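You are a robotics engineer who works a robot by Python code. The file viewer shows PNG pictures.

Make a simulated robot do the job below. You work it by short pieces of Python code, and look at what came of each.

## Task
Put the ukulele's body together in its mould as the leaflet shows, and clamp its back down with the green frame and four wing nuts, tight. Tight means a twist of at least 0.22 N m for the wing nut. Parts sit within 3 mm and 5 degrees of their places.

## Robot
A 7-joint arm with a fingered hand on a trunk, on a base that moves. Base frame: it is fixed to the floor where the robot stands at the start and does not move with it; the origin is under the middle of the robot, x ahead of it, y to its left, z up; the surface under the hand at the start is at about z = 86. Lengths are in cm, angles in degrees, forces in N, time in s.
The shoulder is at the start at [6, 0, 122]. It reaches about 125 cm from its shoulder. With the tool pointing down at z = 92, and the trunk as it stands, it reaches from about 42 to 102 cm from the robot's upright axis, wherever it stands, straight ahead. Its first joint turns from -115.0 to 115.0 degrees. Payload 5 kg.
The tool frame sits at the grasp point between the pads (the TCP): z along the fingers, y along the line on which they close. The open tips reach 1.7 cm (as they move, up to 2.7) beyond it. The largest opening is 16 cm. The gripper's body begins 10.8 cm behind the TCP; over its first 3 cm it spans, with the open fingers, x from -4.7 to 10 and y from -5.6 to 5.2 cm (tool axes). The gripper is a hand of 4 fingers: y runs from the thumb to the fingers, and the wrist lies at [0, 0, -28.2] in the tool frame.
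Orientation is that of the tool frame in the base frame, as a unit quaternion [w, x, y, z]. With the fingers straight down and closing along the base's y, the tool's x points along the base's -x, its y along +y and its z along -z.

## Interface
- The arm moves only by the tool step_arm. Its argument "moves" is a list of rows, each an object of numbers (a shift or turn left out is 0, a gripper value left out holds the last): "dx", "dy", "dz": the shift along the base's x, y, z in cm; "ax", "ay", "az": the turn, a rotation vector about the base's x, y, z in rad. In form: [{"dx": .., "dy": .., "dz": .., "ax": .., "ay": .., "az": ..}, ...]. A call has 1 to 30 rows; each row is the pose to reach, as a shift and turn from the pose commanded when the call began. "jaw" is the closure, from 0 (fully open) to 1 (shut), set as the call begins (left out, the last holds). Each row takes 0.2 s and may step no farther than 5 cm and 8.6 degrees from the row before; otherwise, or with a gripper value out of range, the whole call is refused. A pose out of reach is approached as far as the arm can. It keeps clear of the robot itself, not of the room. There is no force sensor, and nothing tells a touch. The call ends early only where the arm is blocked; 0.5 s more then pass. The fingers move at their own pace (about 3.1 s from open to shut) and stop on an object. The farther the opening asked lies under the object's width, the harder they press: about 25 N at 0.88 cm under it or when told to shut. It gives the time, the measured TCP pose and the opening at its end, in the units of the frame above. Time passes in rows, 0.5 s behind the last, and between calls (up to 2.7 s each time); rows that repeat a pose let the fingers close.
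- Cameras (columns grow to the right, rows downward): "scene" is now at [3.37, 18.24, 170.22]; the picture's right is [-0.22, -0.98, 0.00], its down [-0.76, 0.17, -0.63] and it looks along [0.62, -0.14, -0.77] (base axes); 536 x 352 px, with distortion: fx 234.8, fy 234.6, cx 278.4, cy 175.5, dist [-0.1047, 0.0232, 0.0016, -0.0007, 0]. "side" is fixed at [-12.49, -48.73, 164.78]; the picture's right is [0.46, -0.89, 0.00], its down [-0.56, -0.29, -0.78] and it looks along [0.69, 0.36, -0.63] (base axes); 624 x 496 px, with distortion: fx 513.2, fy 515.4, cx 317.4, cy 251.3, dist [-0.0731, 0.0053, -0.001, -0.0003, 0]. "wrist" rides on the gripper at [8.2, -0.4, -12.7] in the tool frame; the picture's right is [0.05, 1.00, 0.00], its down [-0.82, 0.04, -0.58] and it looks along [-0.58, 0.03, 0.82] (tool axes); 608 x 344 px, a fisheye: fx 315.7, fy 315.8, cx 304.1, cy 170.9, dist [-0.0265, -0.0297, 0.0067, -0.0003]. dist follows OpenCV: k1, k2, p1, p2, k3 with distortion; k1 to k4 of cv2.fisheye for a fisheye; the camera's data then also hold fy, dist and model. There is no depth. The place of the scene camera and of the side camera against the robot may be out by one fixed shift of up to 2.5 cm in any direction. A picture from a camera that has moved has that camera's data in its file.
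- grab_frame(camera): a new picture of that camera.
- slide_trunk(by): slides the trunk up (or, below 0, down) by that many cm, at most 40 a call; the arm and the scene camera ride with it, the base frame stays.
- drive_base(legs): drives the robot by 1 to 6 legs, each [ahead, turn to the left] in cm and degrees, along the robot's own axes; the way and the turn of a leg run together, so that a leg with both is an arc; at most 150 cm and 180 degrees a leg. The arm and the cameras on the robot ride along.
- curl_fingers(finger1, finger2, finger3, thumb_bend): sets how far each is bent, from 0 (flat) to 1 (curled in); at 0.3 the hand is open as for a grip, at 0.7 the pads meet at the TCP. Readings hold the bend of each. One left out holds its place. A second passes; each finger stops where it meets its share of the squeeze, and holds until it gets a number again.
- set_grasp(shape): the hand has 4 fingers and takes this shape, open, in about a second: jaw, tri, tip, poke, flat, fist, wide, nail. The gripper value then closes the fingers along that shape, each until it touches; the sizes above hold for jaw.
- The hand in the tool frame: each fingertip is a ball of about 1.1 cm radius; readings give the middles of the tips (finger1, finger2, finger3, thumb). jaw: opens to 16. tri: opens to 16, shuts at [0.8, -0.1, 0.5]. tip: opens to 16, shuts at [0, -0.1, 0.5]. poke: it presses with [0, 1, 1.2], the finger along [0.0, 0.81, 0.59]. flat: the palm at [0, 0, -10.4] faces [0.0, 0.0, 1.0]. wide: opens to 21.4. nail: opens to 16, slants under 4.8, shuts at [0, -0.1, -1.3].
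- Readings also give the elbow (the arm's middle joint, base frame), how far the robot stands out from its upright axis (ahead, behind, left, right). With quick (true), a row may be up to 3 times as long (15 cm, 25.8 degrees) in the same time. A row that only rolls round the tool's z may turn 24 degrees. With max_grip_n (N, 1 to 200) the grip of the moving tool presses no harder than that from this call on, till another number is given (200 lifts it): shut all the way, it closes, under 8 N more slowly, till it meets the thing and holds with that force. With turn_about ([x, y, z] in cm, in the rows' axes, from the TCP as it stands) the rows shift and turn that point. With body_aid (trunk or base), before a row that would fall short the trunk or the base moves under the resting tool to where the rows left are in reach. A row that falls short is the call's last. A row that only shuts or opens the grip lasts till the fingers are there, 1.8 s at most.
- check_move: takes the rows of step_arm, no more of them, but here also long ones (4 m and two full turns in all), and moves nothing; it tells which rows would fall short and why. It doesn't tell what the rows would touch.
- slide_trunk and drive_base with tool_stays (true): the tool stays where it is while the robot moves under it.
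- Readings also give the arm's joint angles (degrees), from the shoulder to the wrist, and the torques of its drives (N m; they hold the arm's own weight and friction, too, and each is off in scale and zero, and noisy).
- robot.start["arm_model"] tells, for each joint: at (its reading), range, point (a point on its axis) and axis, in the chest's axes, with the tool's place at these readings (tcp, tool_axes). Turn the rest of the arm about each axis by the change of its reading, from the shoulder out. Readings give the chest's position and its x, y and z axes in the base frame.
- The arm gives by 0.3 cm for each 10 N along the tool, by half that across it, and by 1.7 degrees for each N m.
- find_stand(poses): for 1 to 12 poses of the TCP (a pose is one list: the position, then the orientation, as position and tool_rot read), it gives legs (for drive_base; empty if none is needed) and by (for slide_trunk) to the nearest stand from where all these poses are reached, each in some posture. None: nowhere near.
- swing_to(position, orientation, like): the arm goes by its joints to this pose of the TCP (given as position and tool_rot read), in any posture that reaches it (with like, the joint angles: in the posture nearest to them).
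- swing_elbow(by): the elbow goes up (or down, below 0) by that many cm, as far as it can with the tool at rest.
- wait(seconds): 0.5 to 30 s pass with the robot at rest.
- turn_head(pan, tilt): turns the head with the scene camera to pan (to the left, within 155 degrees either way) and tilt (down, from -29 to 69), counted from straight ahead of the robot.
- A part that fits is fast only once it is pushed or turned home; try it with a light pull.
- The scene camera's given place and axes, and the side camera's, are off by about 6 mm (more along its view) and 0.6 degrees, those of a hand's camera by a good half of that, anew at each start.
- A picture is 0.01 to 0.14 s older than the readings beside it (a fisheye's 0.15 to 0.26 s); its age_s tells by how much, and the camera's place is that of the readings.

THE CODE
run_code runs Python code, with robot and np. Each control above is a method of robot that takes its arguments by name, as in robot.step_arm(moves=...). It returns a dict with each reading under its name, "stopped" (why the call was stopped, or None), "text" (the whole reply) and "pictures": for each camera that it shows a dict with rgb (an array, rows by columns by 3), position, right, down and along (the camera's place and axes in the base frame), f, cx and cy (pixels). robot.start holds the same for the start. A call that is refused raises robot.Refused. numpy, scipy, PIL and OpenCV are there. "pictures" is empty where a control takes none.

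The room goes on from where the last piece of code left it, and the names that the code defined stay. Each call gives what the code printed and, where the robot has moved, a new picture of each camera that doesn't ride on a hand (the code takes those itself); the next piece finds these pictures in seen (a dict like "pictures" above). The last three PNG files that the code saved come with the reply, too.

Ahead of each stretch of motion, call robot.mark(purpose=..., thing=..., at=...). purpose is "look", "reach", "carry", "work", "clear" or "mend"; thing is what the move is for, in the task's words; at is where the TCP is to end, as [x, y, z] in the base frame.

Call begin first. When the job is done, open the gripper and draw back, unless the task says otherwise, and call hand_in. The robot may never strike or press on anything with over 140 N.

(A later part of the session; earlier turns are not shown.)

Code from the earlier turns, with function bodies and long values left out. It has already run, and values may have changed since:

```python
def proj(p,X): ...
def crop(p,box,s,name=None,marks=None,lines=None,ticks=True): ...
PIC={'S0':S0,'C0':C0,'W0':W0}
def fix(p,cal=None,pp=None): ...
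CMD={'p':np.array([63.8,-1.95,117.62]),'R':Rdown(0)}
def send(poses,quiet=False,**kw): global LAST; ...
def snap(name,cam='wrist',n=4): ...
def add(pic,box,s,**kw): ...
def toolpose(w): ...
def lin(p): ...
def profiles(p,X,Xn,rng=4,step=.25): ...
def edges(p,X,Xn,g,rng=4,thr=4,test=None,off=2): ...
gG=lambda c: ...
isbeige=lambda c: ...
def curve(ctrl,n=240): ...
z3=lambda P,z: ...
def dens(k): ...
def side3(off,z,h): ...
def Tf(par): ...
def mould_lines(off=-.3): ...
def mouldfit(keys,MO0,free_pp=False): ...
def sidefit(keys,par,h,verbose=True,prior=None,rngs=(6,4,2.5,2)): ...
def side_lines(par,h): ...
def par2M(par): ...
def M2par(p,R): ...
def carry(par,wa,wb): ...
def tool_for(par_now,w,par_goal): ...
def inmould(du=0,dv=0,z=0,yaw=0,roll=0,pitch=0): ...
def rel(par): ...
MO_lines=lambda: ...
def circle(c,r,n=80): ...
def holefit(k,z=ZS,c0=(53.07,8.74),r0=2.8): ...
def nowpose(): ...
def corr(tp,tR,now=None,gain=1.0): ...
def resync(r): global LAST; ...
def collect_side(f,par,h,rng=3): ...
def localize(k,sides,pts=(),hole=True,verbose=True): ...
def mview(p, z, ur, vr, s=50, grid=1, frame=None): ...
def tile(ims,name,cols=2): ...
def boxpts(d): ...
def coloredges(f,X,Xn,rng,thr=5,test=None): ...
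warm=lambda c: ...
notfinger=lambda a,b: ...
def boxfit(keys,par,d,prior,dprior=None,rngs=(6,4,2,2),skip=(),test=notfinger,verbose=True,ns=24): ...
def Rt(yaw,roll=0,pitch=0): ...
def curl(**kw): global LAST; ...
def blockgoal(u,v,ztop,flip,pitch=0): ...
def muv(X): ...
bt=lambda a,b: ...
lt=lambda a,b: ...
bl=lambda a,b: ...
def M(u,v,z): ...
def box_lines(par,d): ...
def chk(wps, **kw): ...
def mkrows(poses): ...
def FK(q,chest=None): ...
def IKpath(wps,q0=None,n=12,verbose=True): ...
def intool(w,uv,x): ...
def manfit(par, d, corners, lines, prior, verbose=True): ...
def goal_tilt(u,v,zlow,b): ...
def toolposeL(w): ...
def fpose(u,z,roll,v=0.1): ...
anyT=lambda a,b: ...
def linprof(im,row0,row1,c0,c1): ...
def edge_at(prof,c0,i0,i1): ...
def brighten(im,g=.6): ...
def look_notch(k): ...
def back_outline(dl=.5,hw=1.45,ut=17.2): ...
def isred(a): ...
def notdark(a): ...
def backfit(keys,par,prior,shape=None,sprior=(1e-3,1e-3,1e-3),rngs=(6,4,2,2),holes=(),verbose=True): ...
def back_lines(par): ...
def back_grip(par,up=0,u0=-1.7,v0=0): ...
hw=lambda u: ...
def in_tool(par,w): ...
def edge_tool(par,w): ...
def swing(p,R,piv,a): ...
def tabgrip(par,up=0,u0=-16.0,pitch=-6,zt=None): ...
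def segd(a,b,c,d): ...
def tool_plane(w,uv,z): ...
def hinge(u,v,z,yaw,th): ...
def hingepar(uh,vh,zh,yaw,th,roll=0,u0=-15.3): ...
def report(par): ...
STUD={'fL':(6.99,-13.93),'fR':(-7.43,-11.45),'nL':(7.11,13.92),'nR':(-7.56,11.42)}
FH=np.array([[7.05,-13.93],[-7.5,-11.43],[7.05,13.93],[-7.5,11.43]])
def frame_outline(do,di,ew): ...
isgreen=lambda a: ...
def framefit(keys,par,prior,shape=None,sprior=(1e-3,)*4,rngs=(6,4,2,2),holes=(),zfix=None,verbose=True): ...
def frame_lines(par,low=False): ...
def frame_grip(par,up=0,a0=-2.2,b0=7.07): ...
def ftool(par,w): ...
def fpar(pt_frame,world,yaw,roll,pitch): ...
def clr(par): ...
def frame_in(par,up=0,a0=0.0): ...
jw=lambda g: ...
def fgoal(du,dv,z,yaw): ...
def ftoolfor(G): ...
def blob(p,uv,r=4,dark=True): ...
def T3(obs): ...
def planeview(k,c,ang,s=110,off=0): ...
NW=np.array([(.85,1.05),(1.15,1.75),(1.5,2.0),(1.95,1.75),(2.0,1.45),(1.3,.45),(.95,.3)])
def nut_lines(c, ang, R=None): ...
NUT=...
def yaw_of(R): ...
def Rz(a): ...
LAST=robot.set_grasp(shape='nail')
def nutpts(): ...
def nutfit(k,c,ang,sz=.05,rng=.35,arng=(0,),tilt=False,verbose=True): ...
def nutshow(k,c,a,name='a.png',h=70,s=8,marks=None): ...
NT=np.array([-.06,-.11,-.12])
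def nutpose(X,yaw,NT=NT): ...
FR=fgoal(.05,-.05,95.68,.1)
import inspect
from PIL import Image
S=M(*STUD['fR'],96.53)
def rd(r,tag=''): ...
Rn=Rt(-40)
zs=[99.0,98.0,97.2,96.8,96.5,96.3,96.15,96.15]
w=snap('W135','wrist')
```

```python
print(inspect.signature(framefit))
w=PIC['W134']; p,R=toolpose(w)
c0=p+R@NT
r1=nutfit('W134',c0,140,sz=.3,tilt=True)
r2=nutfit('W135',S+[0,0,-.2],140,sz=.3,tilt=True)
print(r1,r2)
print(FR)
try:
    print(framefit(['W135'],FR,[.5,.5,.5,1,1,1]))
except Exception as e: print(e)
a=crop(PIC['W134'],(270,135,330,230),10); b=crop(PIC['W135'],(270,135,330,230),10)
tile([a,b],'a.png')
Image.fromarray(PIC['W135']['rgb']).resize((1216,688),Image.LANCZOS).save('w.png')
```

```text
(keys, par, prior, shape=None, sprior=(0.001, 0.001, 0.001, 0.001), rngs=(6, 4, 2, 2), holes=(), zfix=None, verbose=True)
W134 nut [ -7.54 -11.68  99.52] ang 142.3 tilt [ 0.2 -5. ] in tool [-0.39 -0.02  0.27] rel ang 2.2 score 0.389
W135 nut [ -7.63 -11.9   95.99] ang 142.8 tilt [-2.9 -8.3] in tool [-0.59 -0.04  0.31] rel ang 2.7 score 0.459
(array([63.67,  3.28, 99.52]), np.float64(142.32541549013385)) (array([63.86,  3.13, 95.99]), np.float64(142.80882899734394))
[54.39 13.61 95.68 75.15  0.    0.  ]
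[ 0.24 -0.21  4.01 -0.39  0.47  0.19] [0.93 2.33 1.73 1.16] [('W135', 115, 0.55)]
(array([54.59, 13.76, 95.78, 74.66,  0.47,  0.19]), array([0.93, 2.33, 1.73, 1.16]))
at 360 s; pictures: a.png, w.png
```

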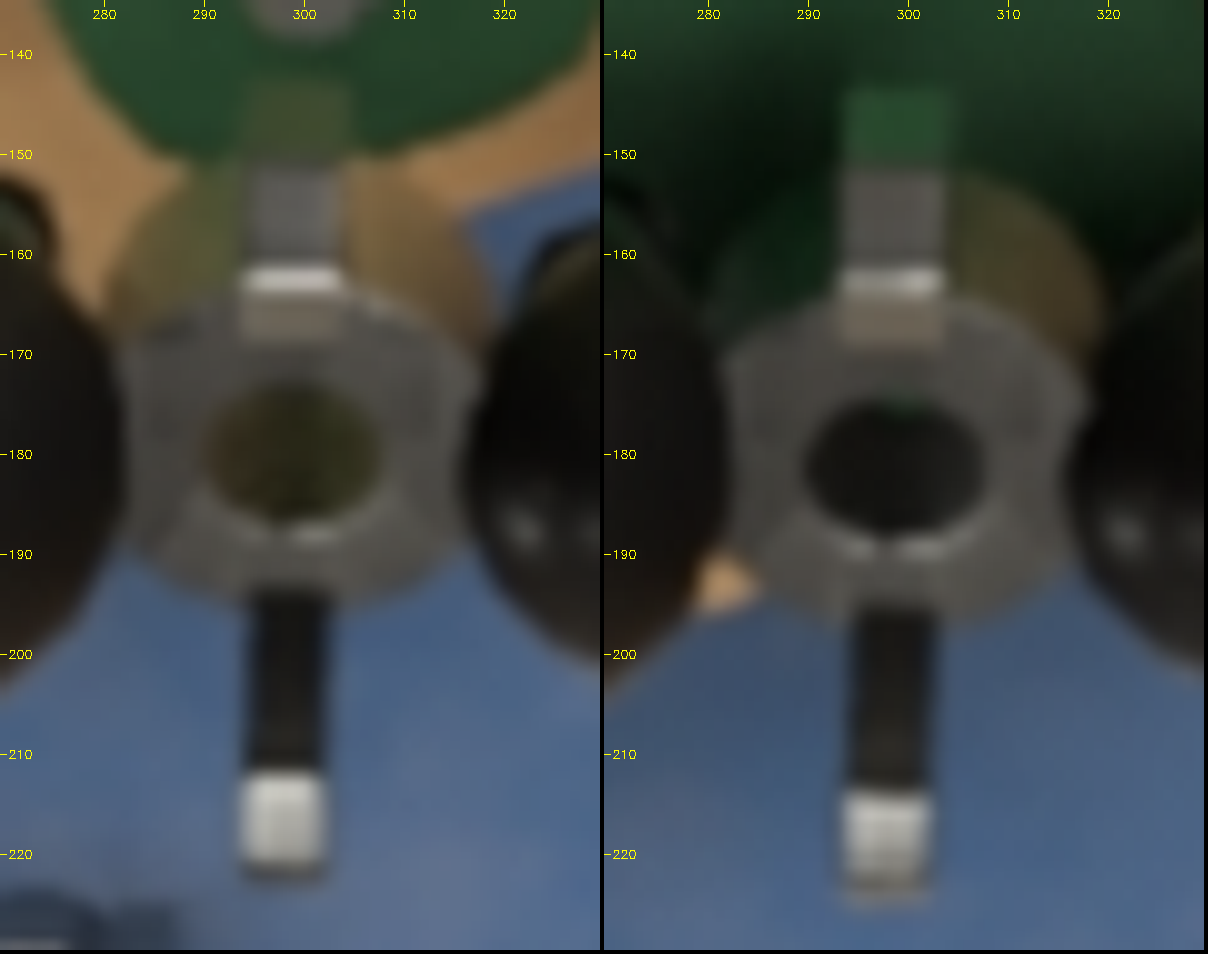

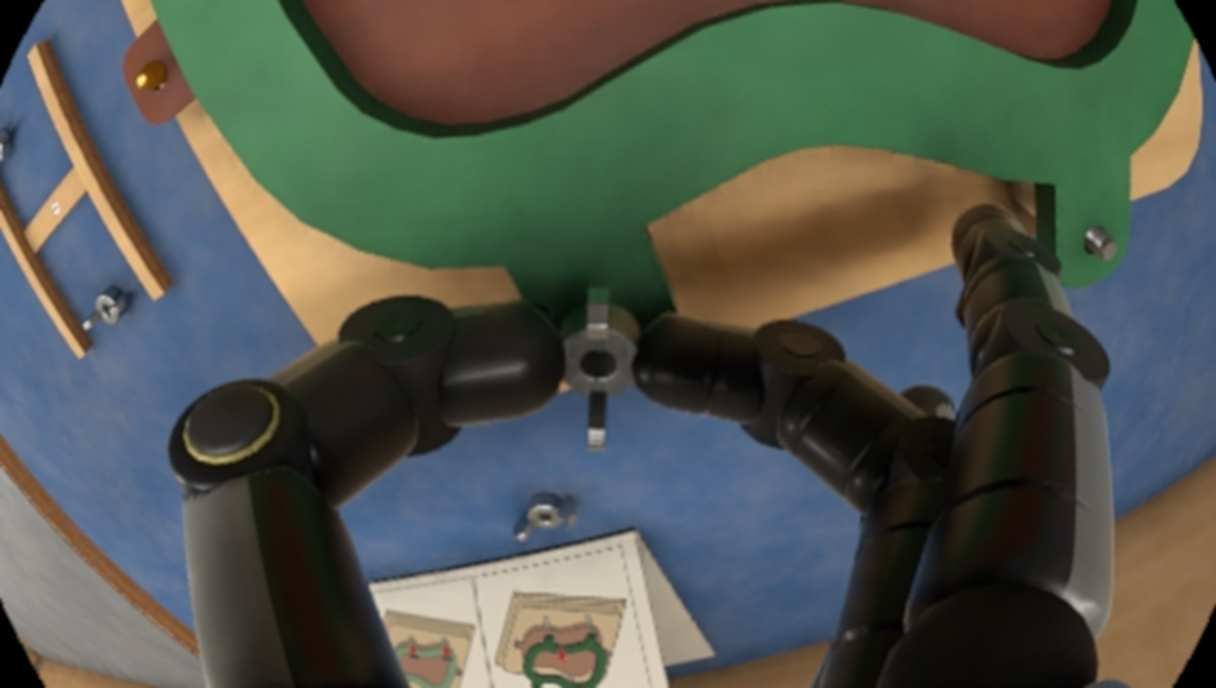

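```python
NT1=np.array([-.08,-.09,0.])
def np_(S,yaw,z,NT=NT1):
    R=Rt(yaw); p=np.array(S,float)-R@NT; p[2]=z; return p,R
# idle finger clearance check in mould coords
for yaw in (-40,-90,-150,-190,-205,-213):
    p,R=np_(S,yaw,96.1)
    print(yaw,[np.round(muv(p+R@np.array(t))[:2],1) for t in ([3,9.8,.4],[-3,9.85,.4])])
robot.mark(purpose='work',thing='wing nut',at=list(np.round(np_(S,-208,96.0)[0],2)))
ys=np.linspace(-40,-208,21)[1:]
ps=[np_(S,y,96.1-0.1*i/19) for i,y in enumerate(ys)]
r=send(ps+[ps[-1]])
w=snap('W136','wrist')
crop(PIC['W136'],(250,110,350,240),8,'a.png')
Image.fromarray(PIC['W136']['rgb']).resize((1216,688),Image.LANCZOS).save('w.png')
```

```text
-40 [array([  2.8, -12.8]), array([  0.3, -18.3])]
-90 [array([ -1.9, -20.2]), array([ -7.7, -21.8])]
-150 [array([-12.3, -20.6]), array([-16.5, -16.4])]
-190 [array([-17. , -15.4]), array([-17.6,  -9.4])]
-205 [array([-17.7, -12.8]), array([-16.7,  -6.8])]
-213 [array([-17.8, -11.3]), array([-16. ,  -5.6])]
t 364.6 pos [63.55  3.1  96.16] err [ 0.05 -0.23  0.16] roterr [ 0.19 -0.17 -0.35] gap 1.29 stopped None
   q [-27.6, 36.4, -30.4, 117.2, 32.4, 34.6, 93.3] tau [0.05, -39.04, -3.87, -7.05, 0.01, 0.57, 0.06]
   tips [[2.94, 9.54, 0.38], [-0.02, 1.54, -1.21], [-2.96, 9.48, 0.4], [-0.01, -2.11, -1.45]] bend [0.26, 0.73, 0.27, 0.56]
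at 365 s; pictures: scene, side, a.png, w.png
```

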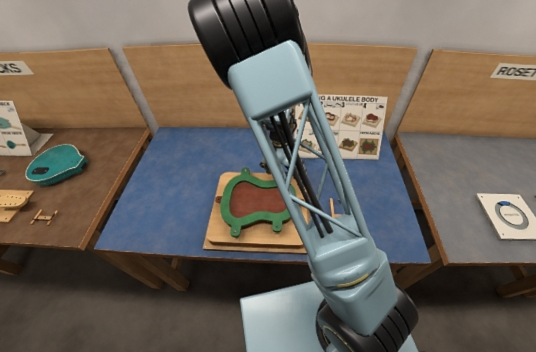

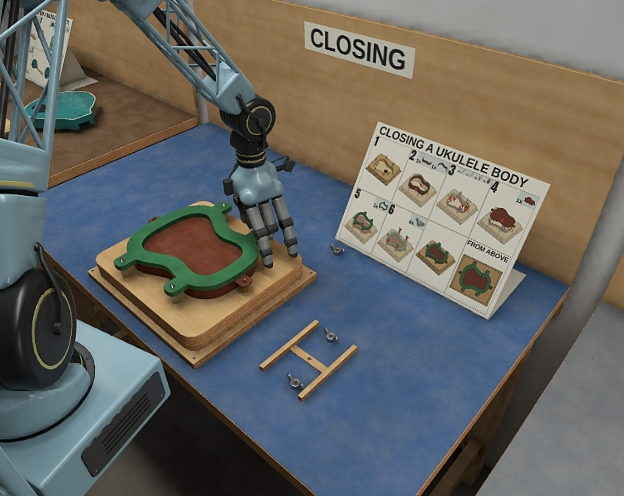

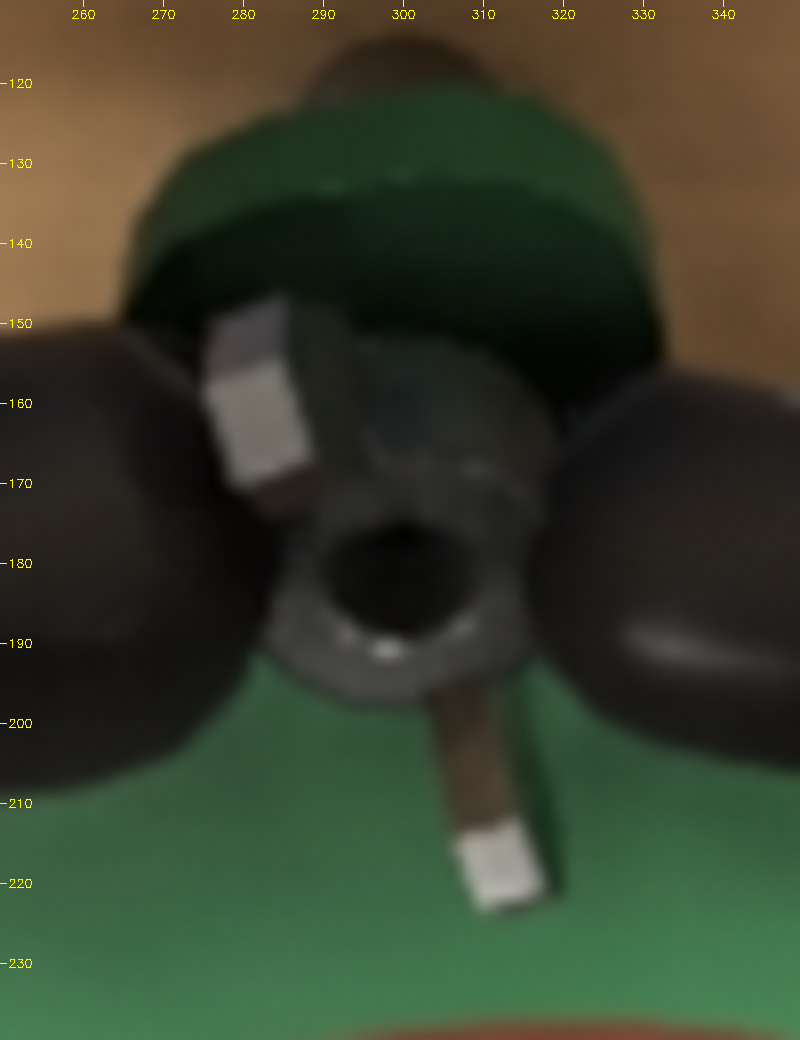

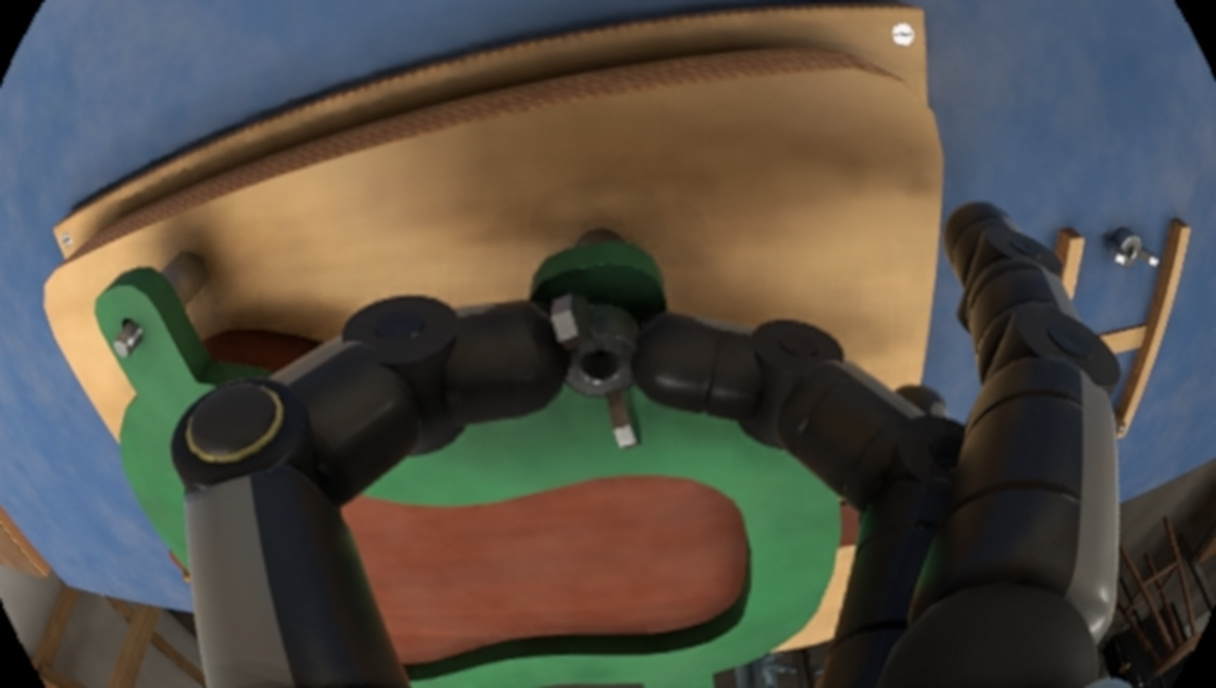

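```python
import inspect
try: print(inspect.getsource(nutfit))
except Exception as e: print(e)
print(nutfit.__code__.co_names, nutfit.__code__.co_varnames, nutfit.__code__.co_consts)
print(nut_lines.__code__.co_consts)
L=nut_lines(np.zeros(3),0)
for l in L: print(np.round(np.array(l)[[0,len(l)//2,-1]],2).tolist(), len(l))
print(framefit(['W136'],FR,[.5,.5,.5,1,.01,.01]))
r2=nutfit('W136',S+[0,0,-.3],-5,sz=.1,arng=(-10,0,10))
crop(brighten(PIC['W136']),(255,115,345,230),9,'a.png',lines=nut_lines(*r2))
crop(brighten(PIC['W136']),(255,115,345,230),9,'b.png')
```

```text
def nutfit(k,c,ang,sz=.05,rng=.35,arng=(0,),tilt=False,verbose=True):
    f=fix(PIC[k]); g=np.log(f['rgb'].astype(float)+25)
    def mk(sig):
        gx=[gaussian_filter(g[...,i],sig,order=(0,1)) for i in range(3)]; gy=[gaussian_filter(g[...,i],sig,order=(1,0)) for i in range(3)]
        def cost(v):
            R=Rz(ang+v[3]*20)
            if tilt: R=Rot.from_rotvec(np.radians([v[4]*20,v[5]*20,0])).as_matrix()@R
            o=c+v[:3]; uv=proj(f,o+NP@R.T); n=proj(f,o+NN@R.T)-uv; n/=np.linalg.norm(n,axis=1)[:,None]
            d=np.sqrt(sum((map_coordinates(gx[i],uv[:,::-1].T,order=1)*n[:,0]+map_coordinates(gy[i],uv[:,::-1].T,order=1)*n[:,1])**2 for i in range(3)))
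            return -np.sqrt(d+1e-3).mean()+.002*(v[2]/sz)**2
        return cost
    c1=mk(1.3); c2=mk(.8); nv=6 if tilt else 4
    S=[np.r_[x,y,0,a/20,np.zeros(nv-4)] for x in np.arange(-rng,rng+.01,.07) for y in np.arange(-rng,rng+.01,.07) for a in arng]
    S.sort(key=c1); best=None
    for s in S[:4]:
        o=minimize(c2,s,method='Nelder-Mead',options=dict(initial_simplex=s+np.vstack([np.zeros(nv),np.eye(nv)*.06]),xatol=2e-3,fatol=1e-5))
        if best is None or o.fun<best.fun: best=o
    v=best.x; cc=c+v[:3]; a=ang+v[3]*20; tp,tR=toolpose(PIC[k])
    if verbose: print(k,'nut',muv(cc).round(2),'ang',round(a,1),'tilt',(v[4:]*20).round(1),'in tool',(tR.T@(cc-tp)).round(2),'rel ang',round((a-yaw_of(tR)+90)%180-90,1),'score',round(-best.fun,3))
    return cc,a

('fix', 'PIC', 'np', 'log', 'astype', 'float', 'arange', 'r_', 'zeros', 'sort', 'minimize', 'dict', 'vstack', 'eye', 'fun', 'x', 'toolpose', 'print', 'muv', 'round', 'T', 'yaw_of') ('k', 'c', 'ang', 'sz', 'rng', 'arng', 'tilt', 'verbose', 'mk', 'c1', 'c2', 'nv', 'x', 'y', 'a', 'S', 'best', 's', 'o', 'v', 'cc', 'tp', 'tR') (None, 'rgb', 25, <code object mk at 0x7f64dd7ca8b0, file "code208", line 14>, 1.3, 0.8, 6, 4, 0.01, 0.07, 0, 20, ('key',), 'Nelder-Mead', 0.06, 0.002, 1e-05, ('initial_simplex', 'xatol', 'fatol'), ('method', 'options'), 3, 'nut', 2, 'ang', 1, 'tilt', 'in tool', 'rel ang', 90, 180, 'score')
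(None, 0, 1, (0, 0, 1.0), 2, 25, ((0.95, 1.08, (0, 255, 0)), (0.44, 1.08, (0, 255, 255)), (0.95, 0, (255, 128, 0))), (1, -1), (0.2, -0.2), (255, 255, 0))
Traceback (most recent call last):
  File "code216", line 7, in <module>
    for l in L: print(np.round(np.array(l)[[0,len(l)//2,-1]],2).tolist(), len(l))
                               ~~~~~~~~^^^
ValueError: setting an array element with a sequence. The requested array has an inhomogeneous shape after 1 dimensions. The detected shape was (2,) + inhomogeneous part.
at 365 s; pictures: none, as the robot has not moved
```

```python
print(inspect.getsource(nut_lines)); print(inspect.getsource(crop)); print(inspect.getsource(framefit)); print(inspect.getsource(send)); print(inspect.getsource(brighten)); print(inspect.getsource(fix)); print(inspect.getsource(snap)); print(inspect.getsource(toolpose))
print(framefit(['W136'],FR,[.5,.5,.5,1,.01,.01]))
r2=nutfit('W136',S+[0,0,-.3],-5,sz=.1,arng=(-10,0,10))
crop(brighten(PIC['W136']),(255,115,345,230),9,'a.png',lines=nut_lines(*r2))
crop(brighten(PIC['W136']),(255,115,345,230),9,'b.png')
```

```text
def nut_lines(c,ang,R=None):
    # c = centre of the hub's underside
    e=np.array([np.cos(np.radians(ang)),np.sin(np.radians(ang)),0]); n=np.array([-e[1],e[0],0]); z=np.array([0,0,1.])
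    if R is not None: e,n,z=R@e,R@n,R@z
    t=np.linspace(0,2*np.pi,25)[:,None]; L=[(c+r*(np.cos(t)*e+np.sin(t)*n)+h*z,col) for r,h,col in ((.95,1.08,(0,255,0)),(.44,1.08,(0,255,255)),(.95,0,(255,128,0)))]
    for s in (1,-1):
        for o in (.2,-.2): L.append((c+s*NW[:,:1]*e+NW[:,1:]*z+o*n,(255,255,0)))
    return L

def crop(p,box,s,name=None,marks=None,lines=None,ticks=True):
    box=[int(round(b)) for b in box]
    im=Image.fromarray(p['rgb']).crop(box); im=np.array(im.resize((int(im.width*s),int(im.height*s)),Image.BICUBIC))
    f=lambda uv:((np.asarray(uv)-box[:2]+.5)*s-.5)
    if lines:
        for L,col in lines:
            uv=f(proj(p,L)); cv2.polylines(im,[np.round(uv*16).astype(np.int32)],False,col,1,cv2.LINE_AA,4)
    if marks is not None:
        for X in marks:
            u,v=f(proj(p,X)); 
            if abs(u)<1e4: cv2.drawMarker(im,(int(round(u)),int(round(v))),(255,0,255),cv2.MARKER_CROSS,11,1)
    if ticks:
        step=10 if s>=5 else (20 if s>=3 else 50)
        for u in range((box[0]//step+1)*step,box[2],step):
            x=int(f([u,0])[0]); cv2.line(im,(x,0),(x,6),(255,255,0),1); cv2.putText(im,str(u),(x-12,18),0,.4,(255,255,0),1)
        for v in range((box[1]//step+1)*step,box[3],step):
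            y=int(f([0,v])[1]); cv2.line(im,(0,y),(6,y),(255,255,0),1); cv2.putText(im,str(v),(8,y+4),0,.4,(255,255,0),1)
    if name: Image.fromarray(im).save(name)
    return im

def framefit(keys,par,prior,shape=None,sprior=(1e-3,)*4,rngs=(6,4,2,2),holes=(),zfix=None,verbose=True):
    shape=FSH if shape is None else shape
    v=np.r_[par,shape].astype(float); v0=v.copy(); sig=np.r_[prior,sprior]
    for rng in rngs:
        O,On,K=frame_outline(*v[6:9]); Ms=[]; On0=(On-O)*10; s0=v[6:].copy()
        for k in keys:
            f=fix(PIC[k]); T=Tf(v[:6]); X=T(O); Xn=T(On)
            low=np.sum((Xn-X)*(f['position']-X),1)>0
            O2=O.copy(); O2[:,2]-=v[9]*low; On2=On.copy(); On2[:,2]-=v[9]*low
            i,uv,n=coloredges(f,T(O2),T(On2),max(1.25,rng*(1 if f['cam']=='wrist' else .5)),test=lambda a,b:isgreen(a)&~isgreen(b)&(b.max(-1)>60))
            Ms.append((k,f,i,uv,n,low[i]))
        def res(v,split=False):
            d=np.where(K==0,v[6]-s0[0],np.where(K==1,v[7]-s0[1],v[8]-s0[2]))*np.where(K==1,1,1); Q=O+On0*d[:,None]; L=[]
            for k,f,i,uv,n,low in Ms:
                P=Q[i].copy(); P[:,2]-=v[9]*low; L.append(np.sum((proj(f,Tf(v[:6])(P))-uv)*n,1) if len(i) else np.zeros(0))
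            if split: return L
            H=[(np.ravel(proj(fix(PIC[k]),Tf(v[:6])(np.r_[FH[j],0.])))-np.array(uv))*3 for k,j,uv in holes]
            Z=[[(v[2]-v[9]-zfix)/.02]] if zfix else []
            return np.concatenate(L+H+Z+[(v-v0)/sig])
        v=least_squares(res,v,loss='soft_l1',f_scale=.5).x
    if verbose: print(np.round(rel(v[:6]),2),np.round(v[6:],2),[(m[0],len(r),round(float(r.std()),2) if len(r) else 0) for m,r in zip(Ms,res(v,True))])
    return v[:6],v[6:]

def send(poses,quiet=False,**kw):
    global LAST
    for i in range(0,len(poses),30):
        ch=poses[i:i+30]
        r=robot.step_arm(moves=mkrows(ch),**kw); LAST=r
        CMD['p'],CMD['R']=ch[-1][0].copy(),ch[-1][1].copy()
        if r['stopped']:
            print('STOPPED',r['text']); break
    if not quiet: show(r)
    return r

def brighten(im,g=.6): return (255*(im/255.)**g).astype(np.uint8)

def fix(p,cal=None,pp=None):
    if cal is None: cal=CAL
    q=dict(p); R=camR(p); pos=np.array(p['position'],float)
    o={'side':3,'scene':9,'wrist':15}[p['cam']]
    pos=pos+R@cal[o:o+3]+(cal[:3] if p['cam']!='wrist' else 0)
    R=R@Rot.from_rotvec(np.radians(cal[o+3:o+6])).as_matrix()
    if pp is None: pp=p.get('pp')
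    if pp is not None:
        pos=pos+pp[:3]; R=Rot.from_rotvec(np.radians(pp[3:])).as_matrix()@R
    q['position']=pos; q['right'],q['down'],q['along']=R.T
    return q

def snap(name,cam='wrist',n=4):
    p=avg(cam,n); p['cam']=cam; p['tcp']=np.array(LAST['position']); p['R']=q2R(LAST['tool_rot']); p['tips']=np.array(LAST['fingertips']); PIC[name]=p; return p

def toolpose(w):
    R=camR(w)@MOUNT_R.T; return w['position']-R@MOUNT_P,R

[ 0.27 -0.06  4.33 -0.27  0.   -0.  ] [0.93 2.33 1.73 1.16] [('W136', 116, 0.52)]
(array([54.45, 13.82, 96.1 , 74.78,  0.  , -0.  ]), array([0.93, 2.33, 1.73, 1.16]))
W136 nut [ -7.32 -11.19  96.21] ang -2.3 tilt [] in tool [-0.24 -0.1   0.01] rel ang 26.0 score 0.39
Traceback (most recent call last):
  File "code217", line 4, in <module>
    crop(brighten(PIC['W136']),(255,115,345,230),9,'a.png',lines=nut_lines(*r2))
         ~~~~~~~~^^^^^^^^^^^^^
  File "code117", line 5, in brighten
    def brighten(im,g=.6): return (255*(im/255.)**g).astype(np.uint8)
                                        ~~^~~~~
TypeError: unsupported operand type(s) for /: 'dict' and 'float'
at 365 s; pictures: none, as the robot has not moved
```

```python
def bp(k,g=.6):
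    f=fix(PIC[k]); f['rgb']=brighten(f['rgb'],g); return f
f=bp('W136')
crop(f,(255,105,345,230),9,'a.png',lines=nut_lines(*r2)+frame_lines(FR))
crop(f,(255,105,345,230),9,'b.png')
crop(f,(0,0,608,344),3,'c.png',lines=frame_lines(FR),marks=[M(*STUD[k],96.53) for k in STUD])
print(toolpose(PIC['W136']),LAST['position'])
```

```text
(array([63.41,  3.42, 96.21]), array([[ 0.88, -0.47,  0.  ],
       [-0.47, -0.88,  0.  ],
       [-0.  , -0.  , -1.  ]])) [63.55, 3.1, 96.16]
at 365 s; pictures: a.png, b.png, c.png
```

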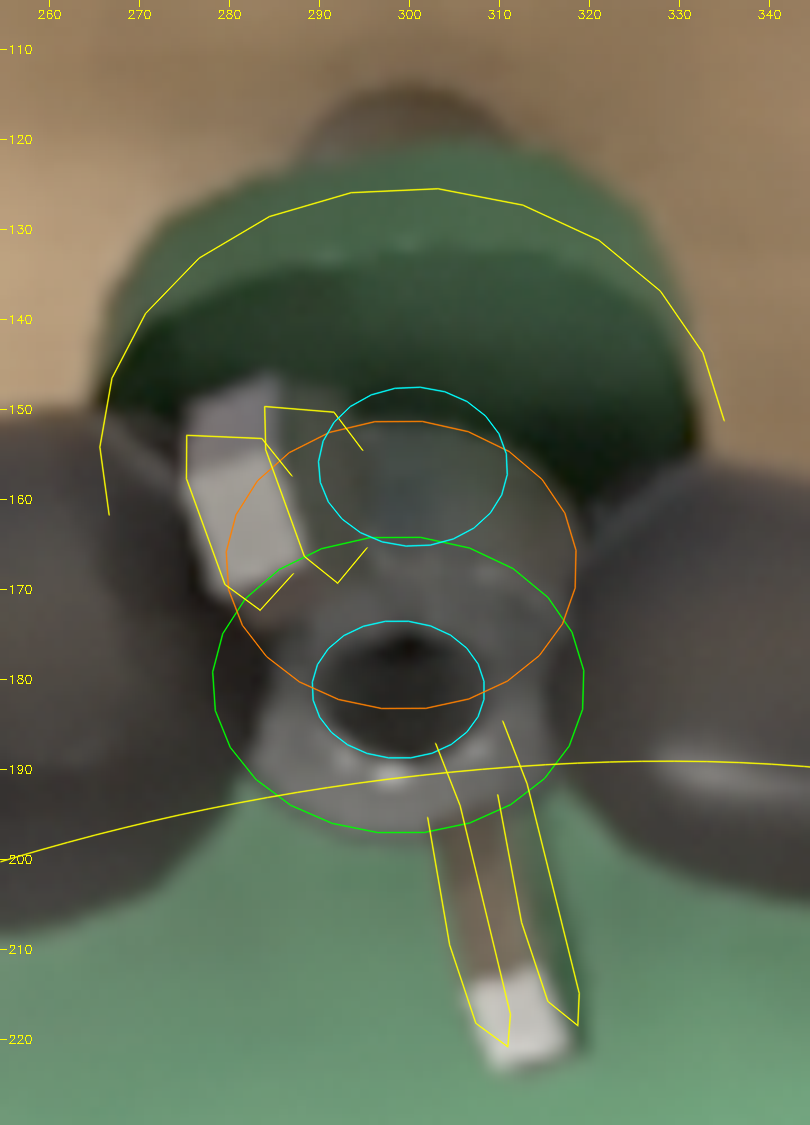

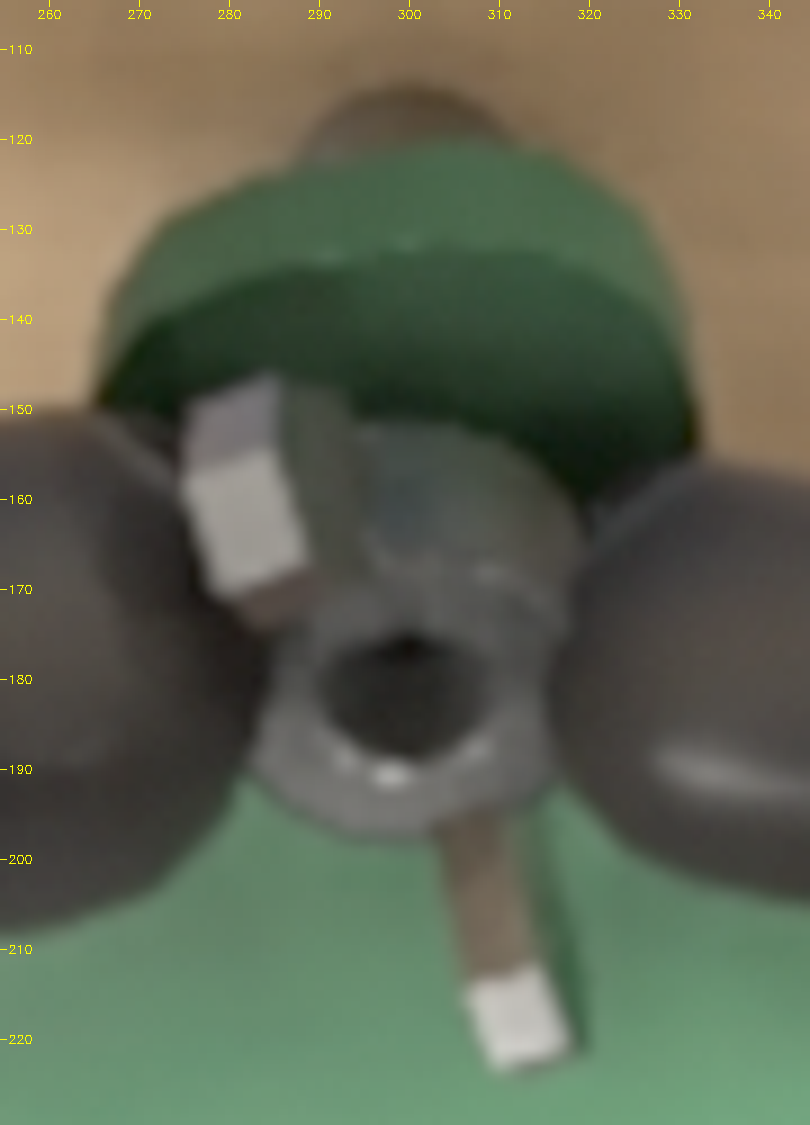

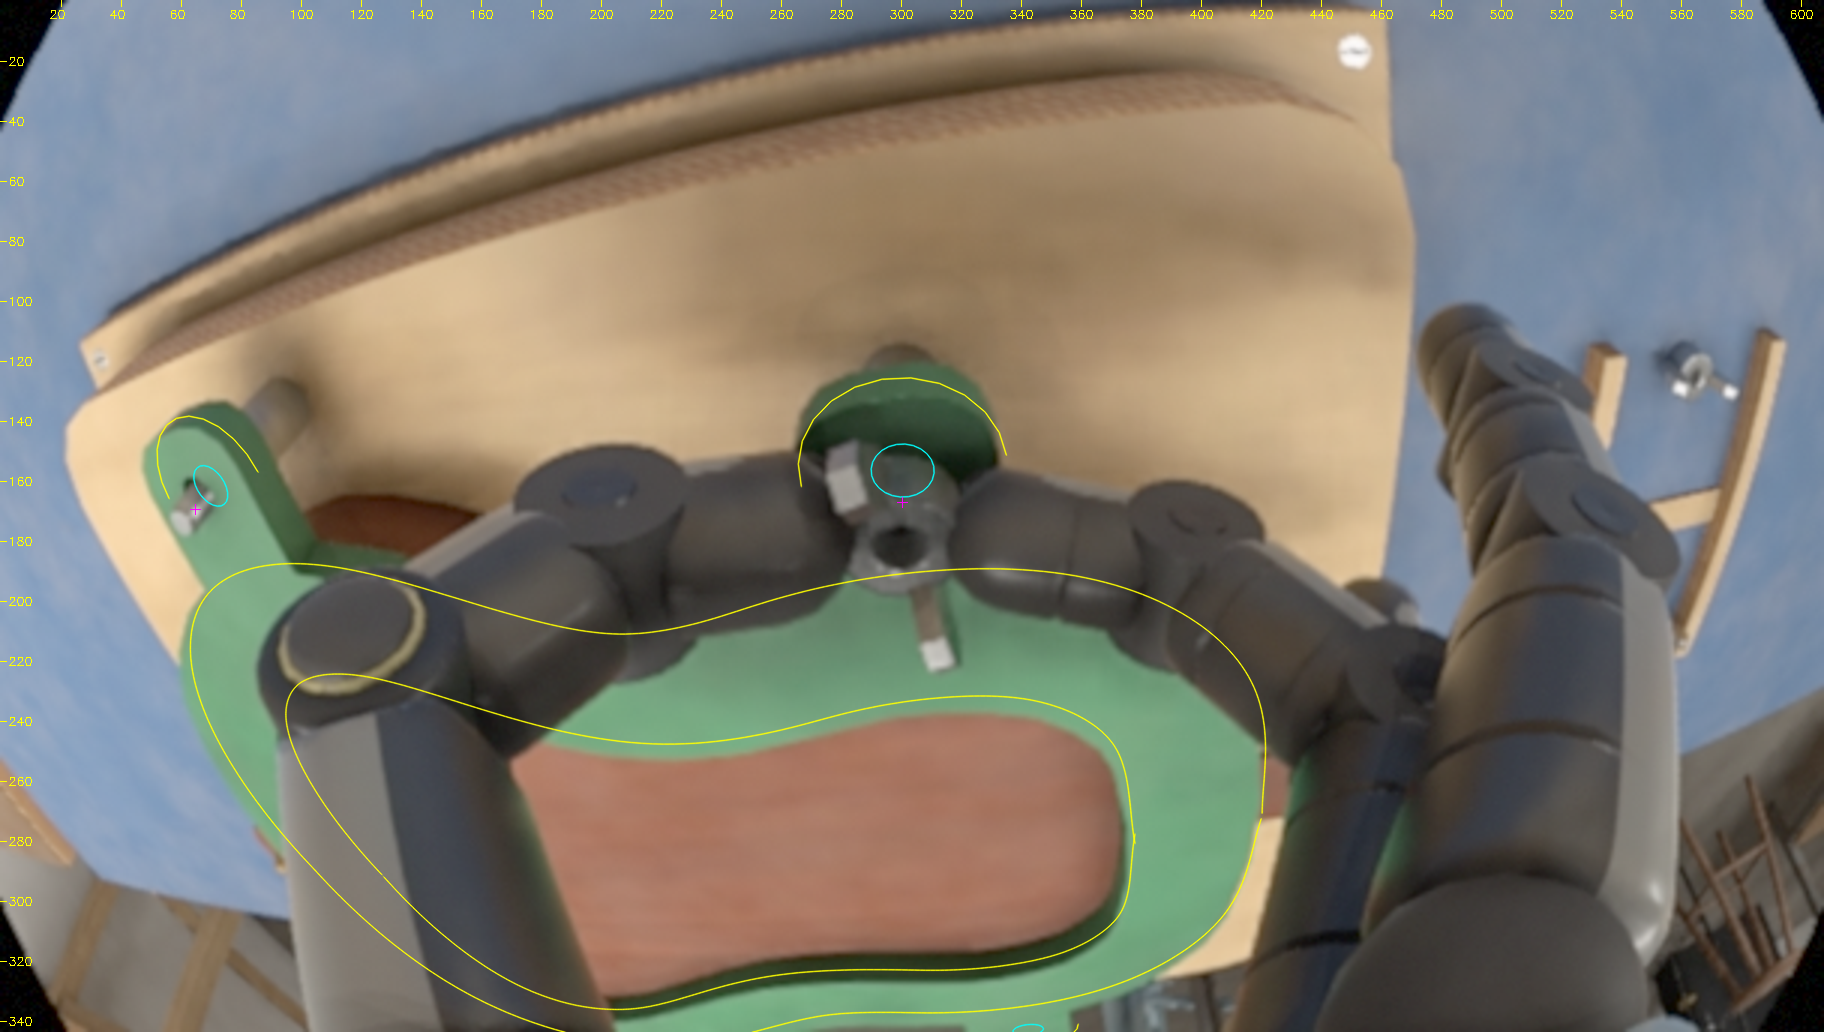

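```python
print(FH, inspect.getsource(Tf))
def nutz(k,j,ang,z0=.4,arng=(-10,0,10),draw=None,verbose=True):
    par,_=framefit([k],FR,[.5,.5,.5,1,.3,.3],verbose=verbose)
    T=Tf(par); Hs=[T(np.r_[FH[i],0.]) for i in (FH if isinstance(FH,dict) else range(4))]
    Sx=M(*STUD[j],95.68); H=min(Hs,key=lambda h:np.linalg.norm((h-Sx)[:2])); H=np.ravel(H)
    c,a=nutfit(k,H+[0,0,z0],ang,sz=.03,arng=arng,verbose=verbose)
    f=fix(PIC[k]); o=f['position']; d=c+[0,0,1.08]-o
    s=np.dot((H-o)[:2],d[:2])/np.dot(d[:2],d[:2]); X=o+s*d
    if verbose: print(k,'nut underside over frame %.2f'%(X[2]-1.08-H[2]),'lateral',np.round((X-H)[:2],2),'wing angle %.1f'%a, 'tool over frame %.2f'%(toolpose(PIC[k])[0][2]-H[2]))
    if draw:
        uv=np.ravel(proj(f,H)); crop(bp(k),(uv[0]-50,uv[1]-45,uv[0]+50,uv[1]+70),8,draw,lines=nut_lines(c,a)+frame_lines(par))
    return X[2]-1.08-H[2],a
nutz('W135','fR',142,draw='a.png'); nutz('W136','fR',-3,draw='b.png')
```

```text
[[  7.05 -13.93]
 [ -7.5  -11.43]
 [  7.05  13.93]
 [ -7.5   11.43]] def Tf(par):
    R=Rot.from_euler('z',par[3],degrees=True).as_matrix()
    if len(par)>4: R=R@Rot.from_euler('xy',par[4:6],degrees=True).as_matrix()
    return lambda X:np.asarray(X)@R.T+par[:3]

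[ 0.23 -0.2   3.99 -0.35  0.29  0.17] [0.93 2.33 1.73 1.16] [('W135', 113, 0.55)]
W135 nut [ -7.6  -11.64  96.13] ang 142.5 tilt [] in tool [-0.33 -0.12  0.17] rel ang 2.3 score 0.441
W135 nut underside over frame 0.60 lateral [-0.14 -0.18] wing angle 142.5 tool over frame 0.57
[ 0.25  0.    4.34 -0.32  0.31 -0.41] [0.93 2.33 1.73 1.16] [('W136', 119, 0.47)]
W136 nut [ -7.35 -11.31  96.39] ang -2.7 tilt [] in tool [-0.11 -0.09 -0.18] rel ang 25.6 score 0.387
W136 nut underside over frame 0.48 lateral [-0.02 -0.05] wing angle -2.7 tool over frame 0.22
at 365 s; pictures: a.png, b.png
```

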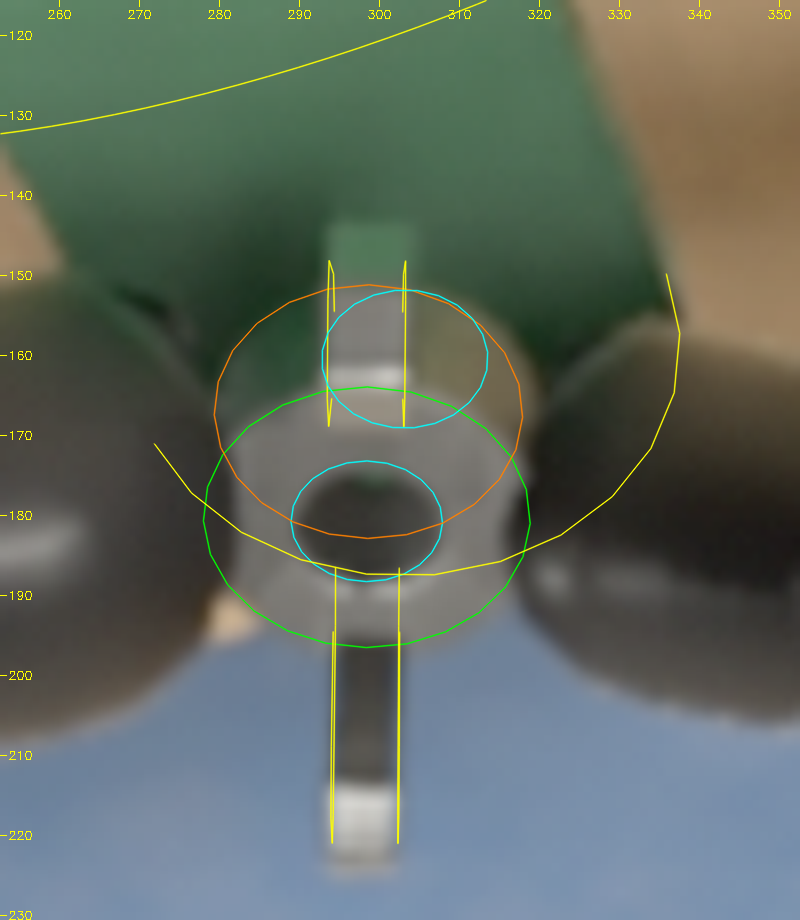

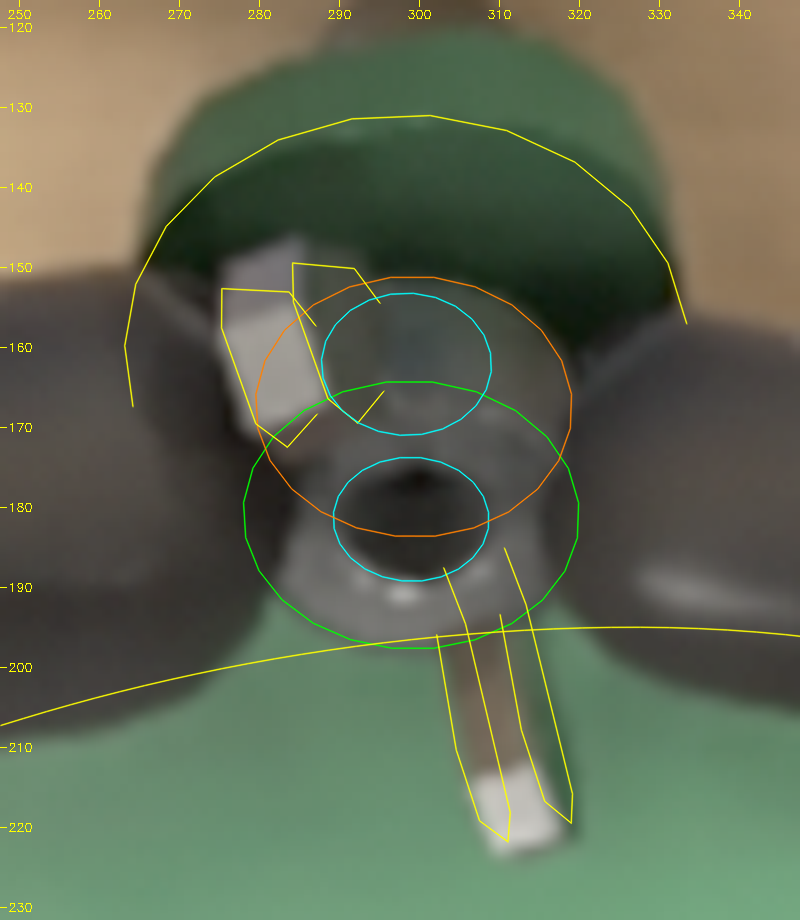

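```python
print(NW)
robot.mark(purpose='work',thing='wing nut',at=list(np.round(np_(S,-208,96.6)[0],2)))
r=send([np_(S,-208,z) for z in (96.3,96.6,96.6)])
w=snap('W137','wrist')
nutz('W137','fR',-3,draw='a.png')
a=crop(bp('W136'),(260,110,340,230),8); b=crop(bp('W137'),(260,110,340,230),8); tile([a,b],'b.png')
```

```text
[[0.85 1.05]
 [1.15 1.75]
 [1.5  2.  ]
 [1.95 1.75]
 [2.   1.45]
 [1.3  0.45]
 [0.95 0.3 ]]
t 365.6 pos [63.49  3.26 96.65] err [-0.01 -0.07  0.05] roterr [ 0.19 -0.17 -0.35] gap 1.14 stopped None
   q [-28.0, 36.0, -30.9, 117.2, 32.0, 35.1, 93.7] tau [-0.68, -40.55, -3.77, -11.78, 0.19, 0.05, 0.06]
   tips [[2.94, 9.54, 0.38], [-0.02, 1.54, -1.21], [-2.96, 9.48, 0.4], [-0.02, -2.08, -1.3]] bend [0.27, 0.73, 0.27, 0.57]
[ 0.19 -0.01  4.26 -0.19  0.31 -0.14] [0.93 2.33 1.73 1.16] [('W137', 128, 0.45)]
W137 nut [ -7.33 -11.4   96.35] ang -2.8 tilt [] in tool [ 0.   -0.13  0.37] rel ang 25.6 score 0.379
W137 nut underside over frame 0.42 lateral [0.01 0.01] wing angle -2.8 tool over frame 0.77
at 366 s; pictures: scene, side, a.png, b.png
```

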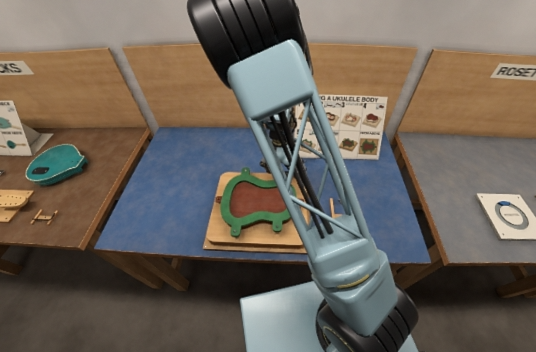

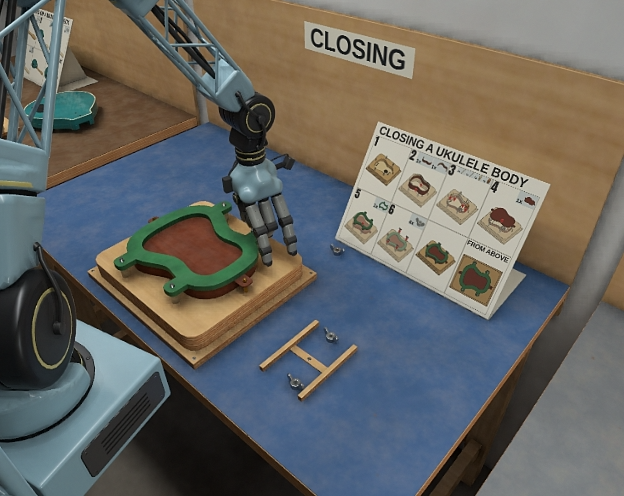

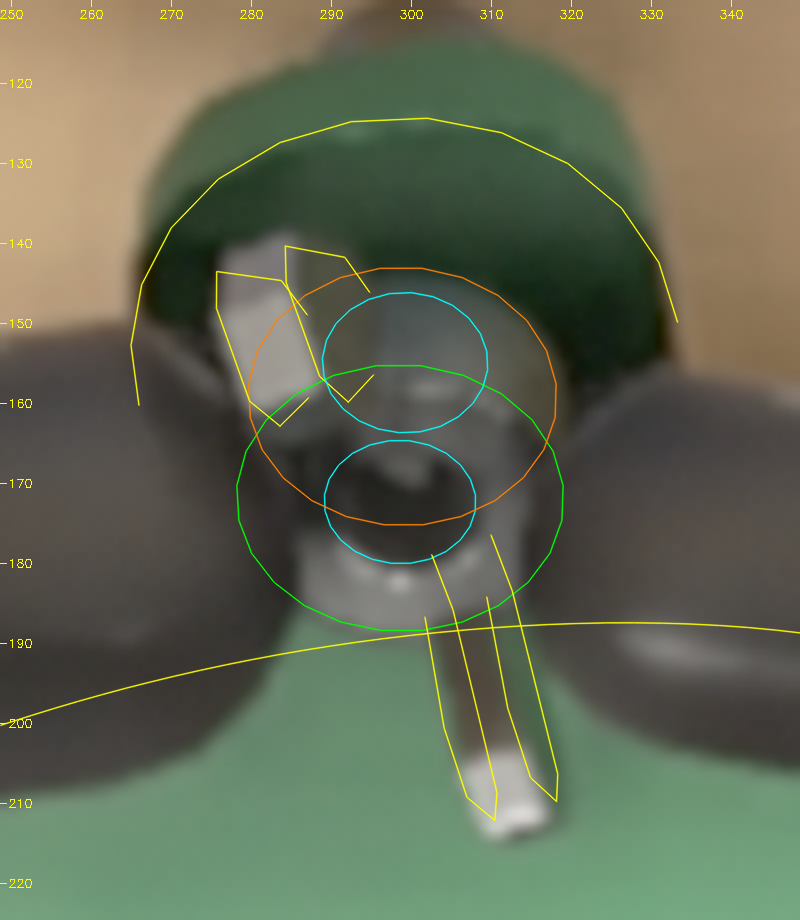

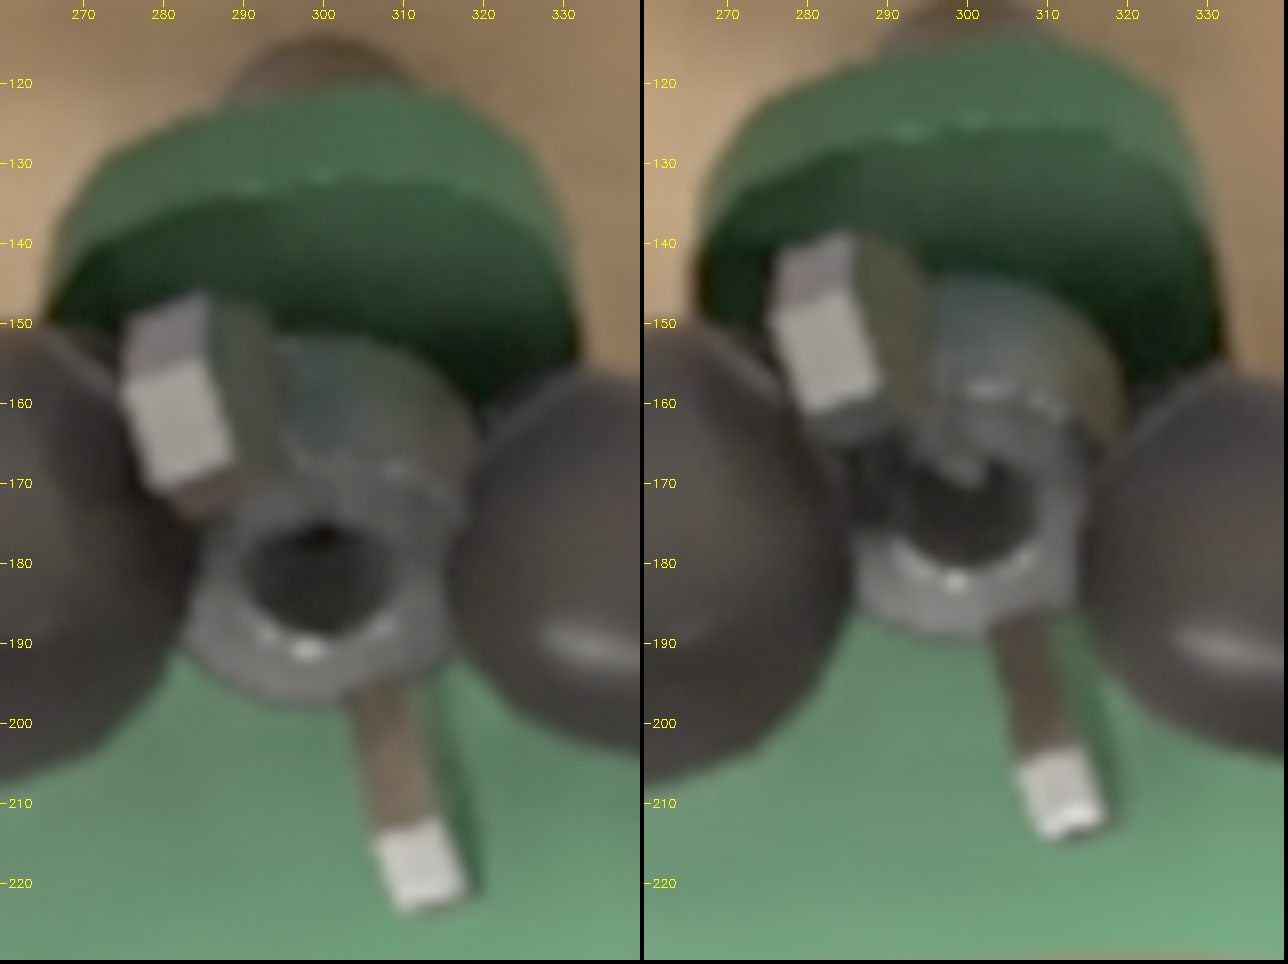

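```python
print(NUT)
print([ (k,PIC[k]['tips'][[1,3]].tolist()) for k in list(PIC)[-14:] if PIC[k]['cam']=='wrist'])
d=fix(PIC['D134']); tp=d['tcp']; tR=d['R']
def tl(P): return tp+np.array(P,float)@tR.T
Ls=[(tl([[10,-2,-10.8],[10,2,-10.8],[10,2,-13.8],[10,-2,-13.8],[10,-2,-10.8]]),(0,255,0)),(tl([[0,0,0],[0,0,-28]]),(255,0,0))]
d['rgb']=brighten(d['rgb'])
crop(d,(190,130,300,245),10,'a.png',lines=Ls,marks=tl([[8.2,-.4,-12.7]]))
snap('D137','side'); d=fix(PIC['D137']); tp=d['tcp']; tR=d['R']; d['rgb']=brighten(d['rgb'])
Ls=[(tl([[10,-2,-10.8],[10,2,-10.8],[10,2,-13.8],[10,-2,-13.8],[10,-2,-10.8]]),(0,255,0)),(tl([[0,0,0],[0,0,-28]]),(255,0,0))]
crop(d,(205,140,315,275),9,'b.png',lines=Ls,marks=tl([[8.2,-.4,-12.7]]))
```

```text
[(array([ 76.31, -10.45,  86.03]), np.float64(81.56020663105915)), (array([ 61.77, -25.07,  86.03]), 148.0), (array([ 51.13, -20.95,  86.03]), 68.0), (array([ 38.  , -20.05,  86.03]), 75.0)]
[('W129', [[0.01, 9.05, 0.71], [0.08, -9.33, 0.44]]), ('W130', [[-0.01, 2.62, -1.19], [0.0, -2.92, -1.4]]), ('W131', [[0.0, 1.57, -1.3], [0.04, -2.3, -1.39]]), ('W132', [[0.0, 1.57, -1.3], [-0.01, -2.23, -1.42]]), ('W133', [[0.0, 1.57, -1.3], [-0.01, -2.23, -1.42]]), ('W134', [[0.0, 1.57, -1.3], [-0.01, -2.23, -1.42]]), ('W135', [[0.0, 1.55, -1.33], [-0.01, -2.23, -1.42]]), ('W136', [[-0.02, 1.54, -1.21], [-0.01, -2.11, -1.45]]), ('W137', [[-0.02, 1.54, -1.21], [-0.02, -2.08, -1.3]])]
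at 366 s; pictures: a.png, b.png
```

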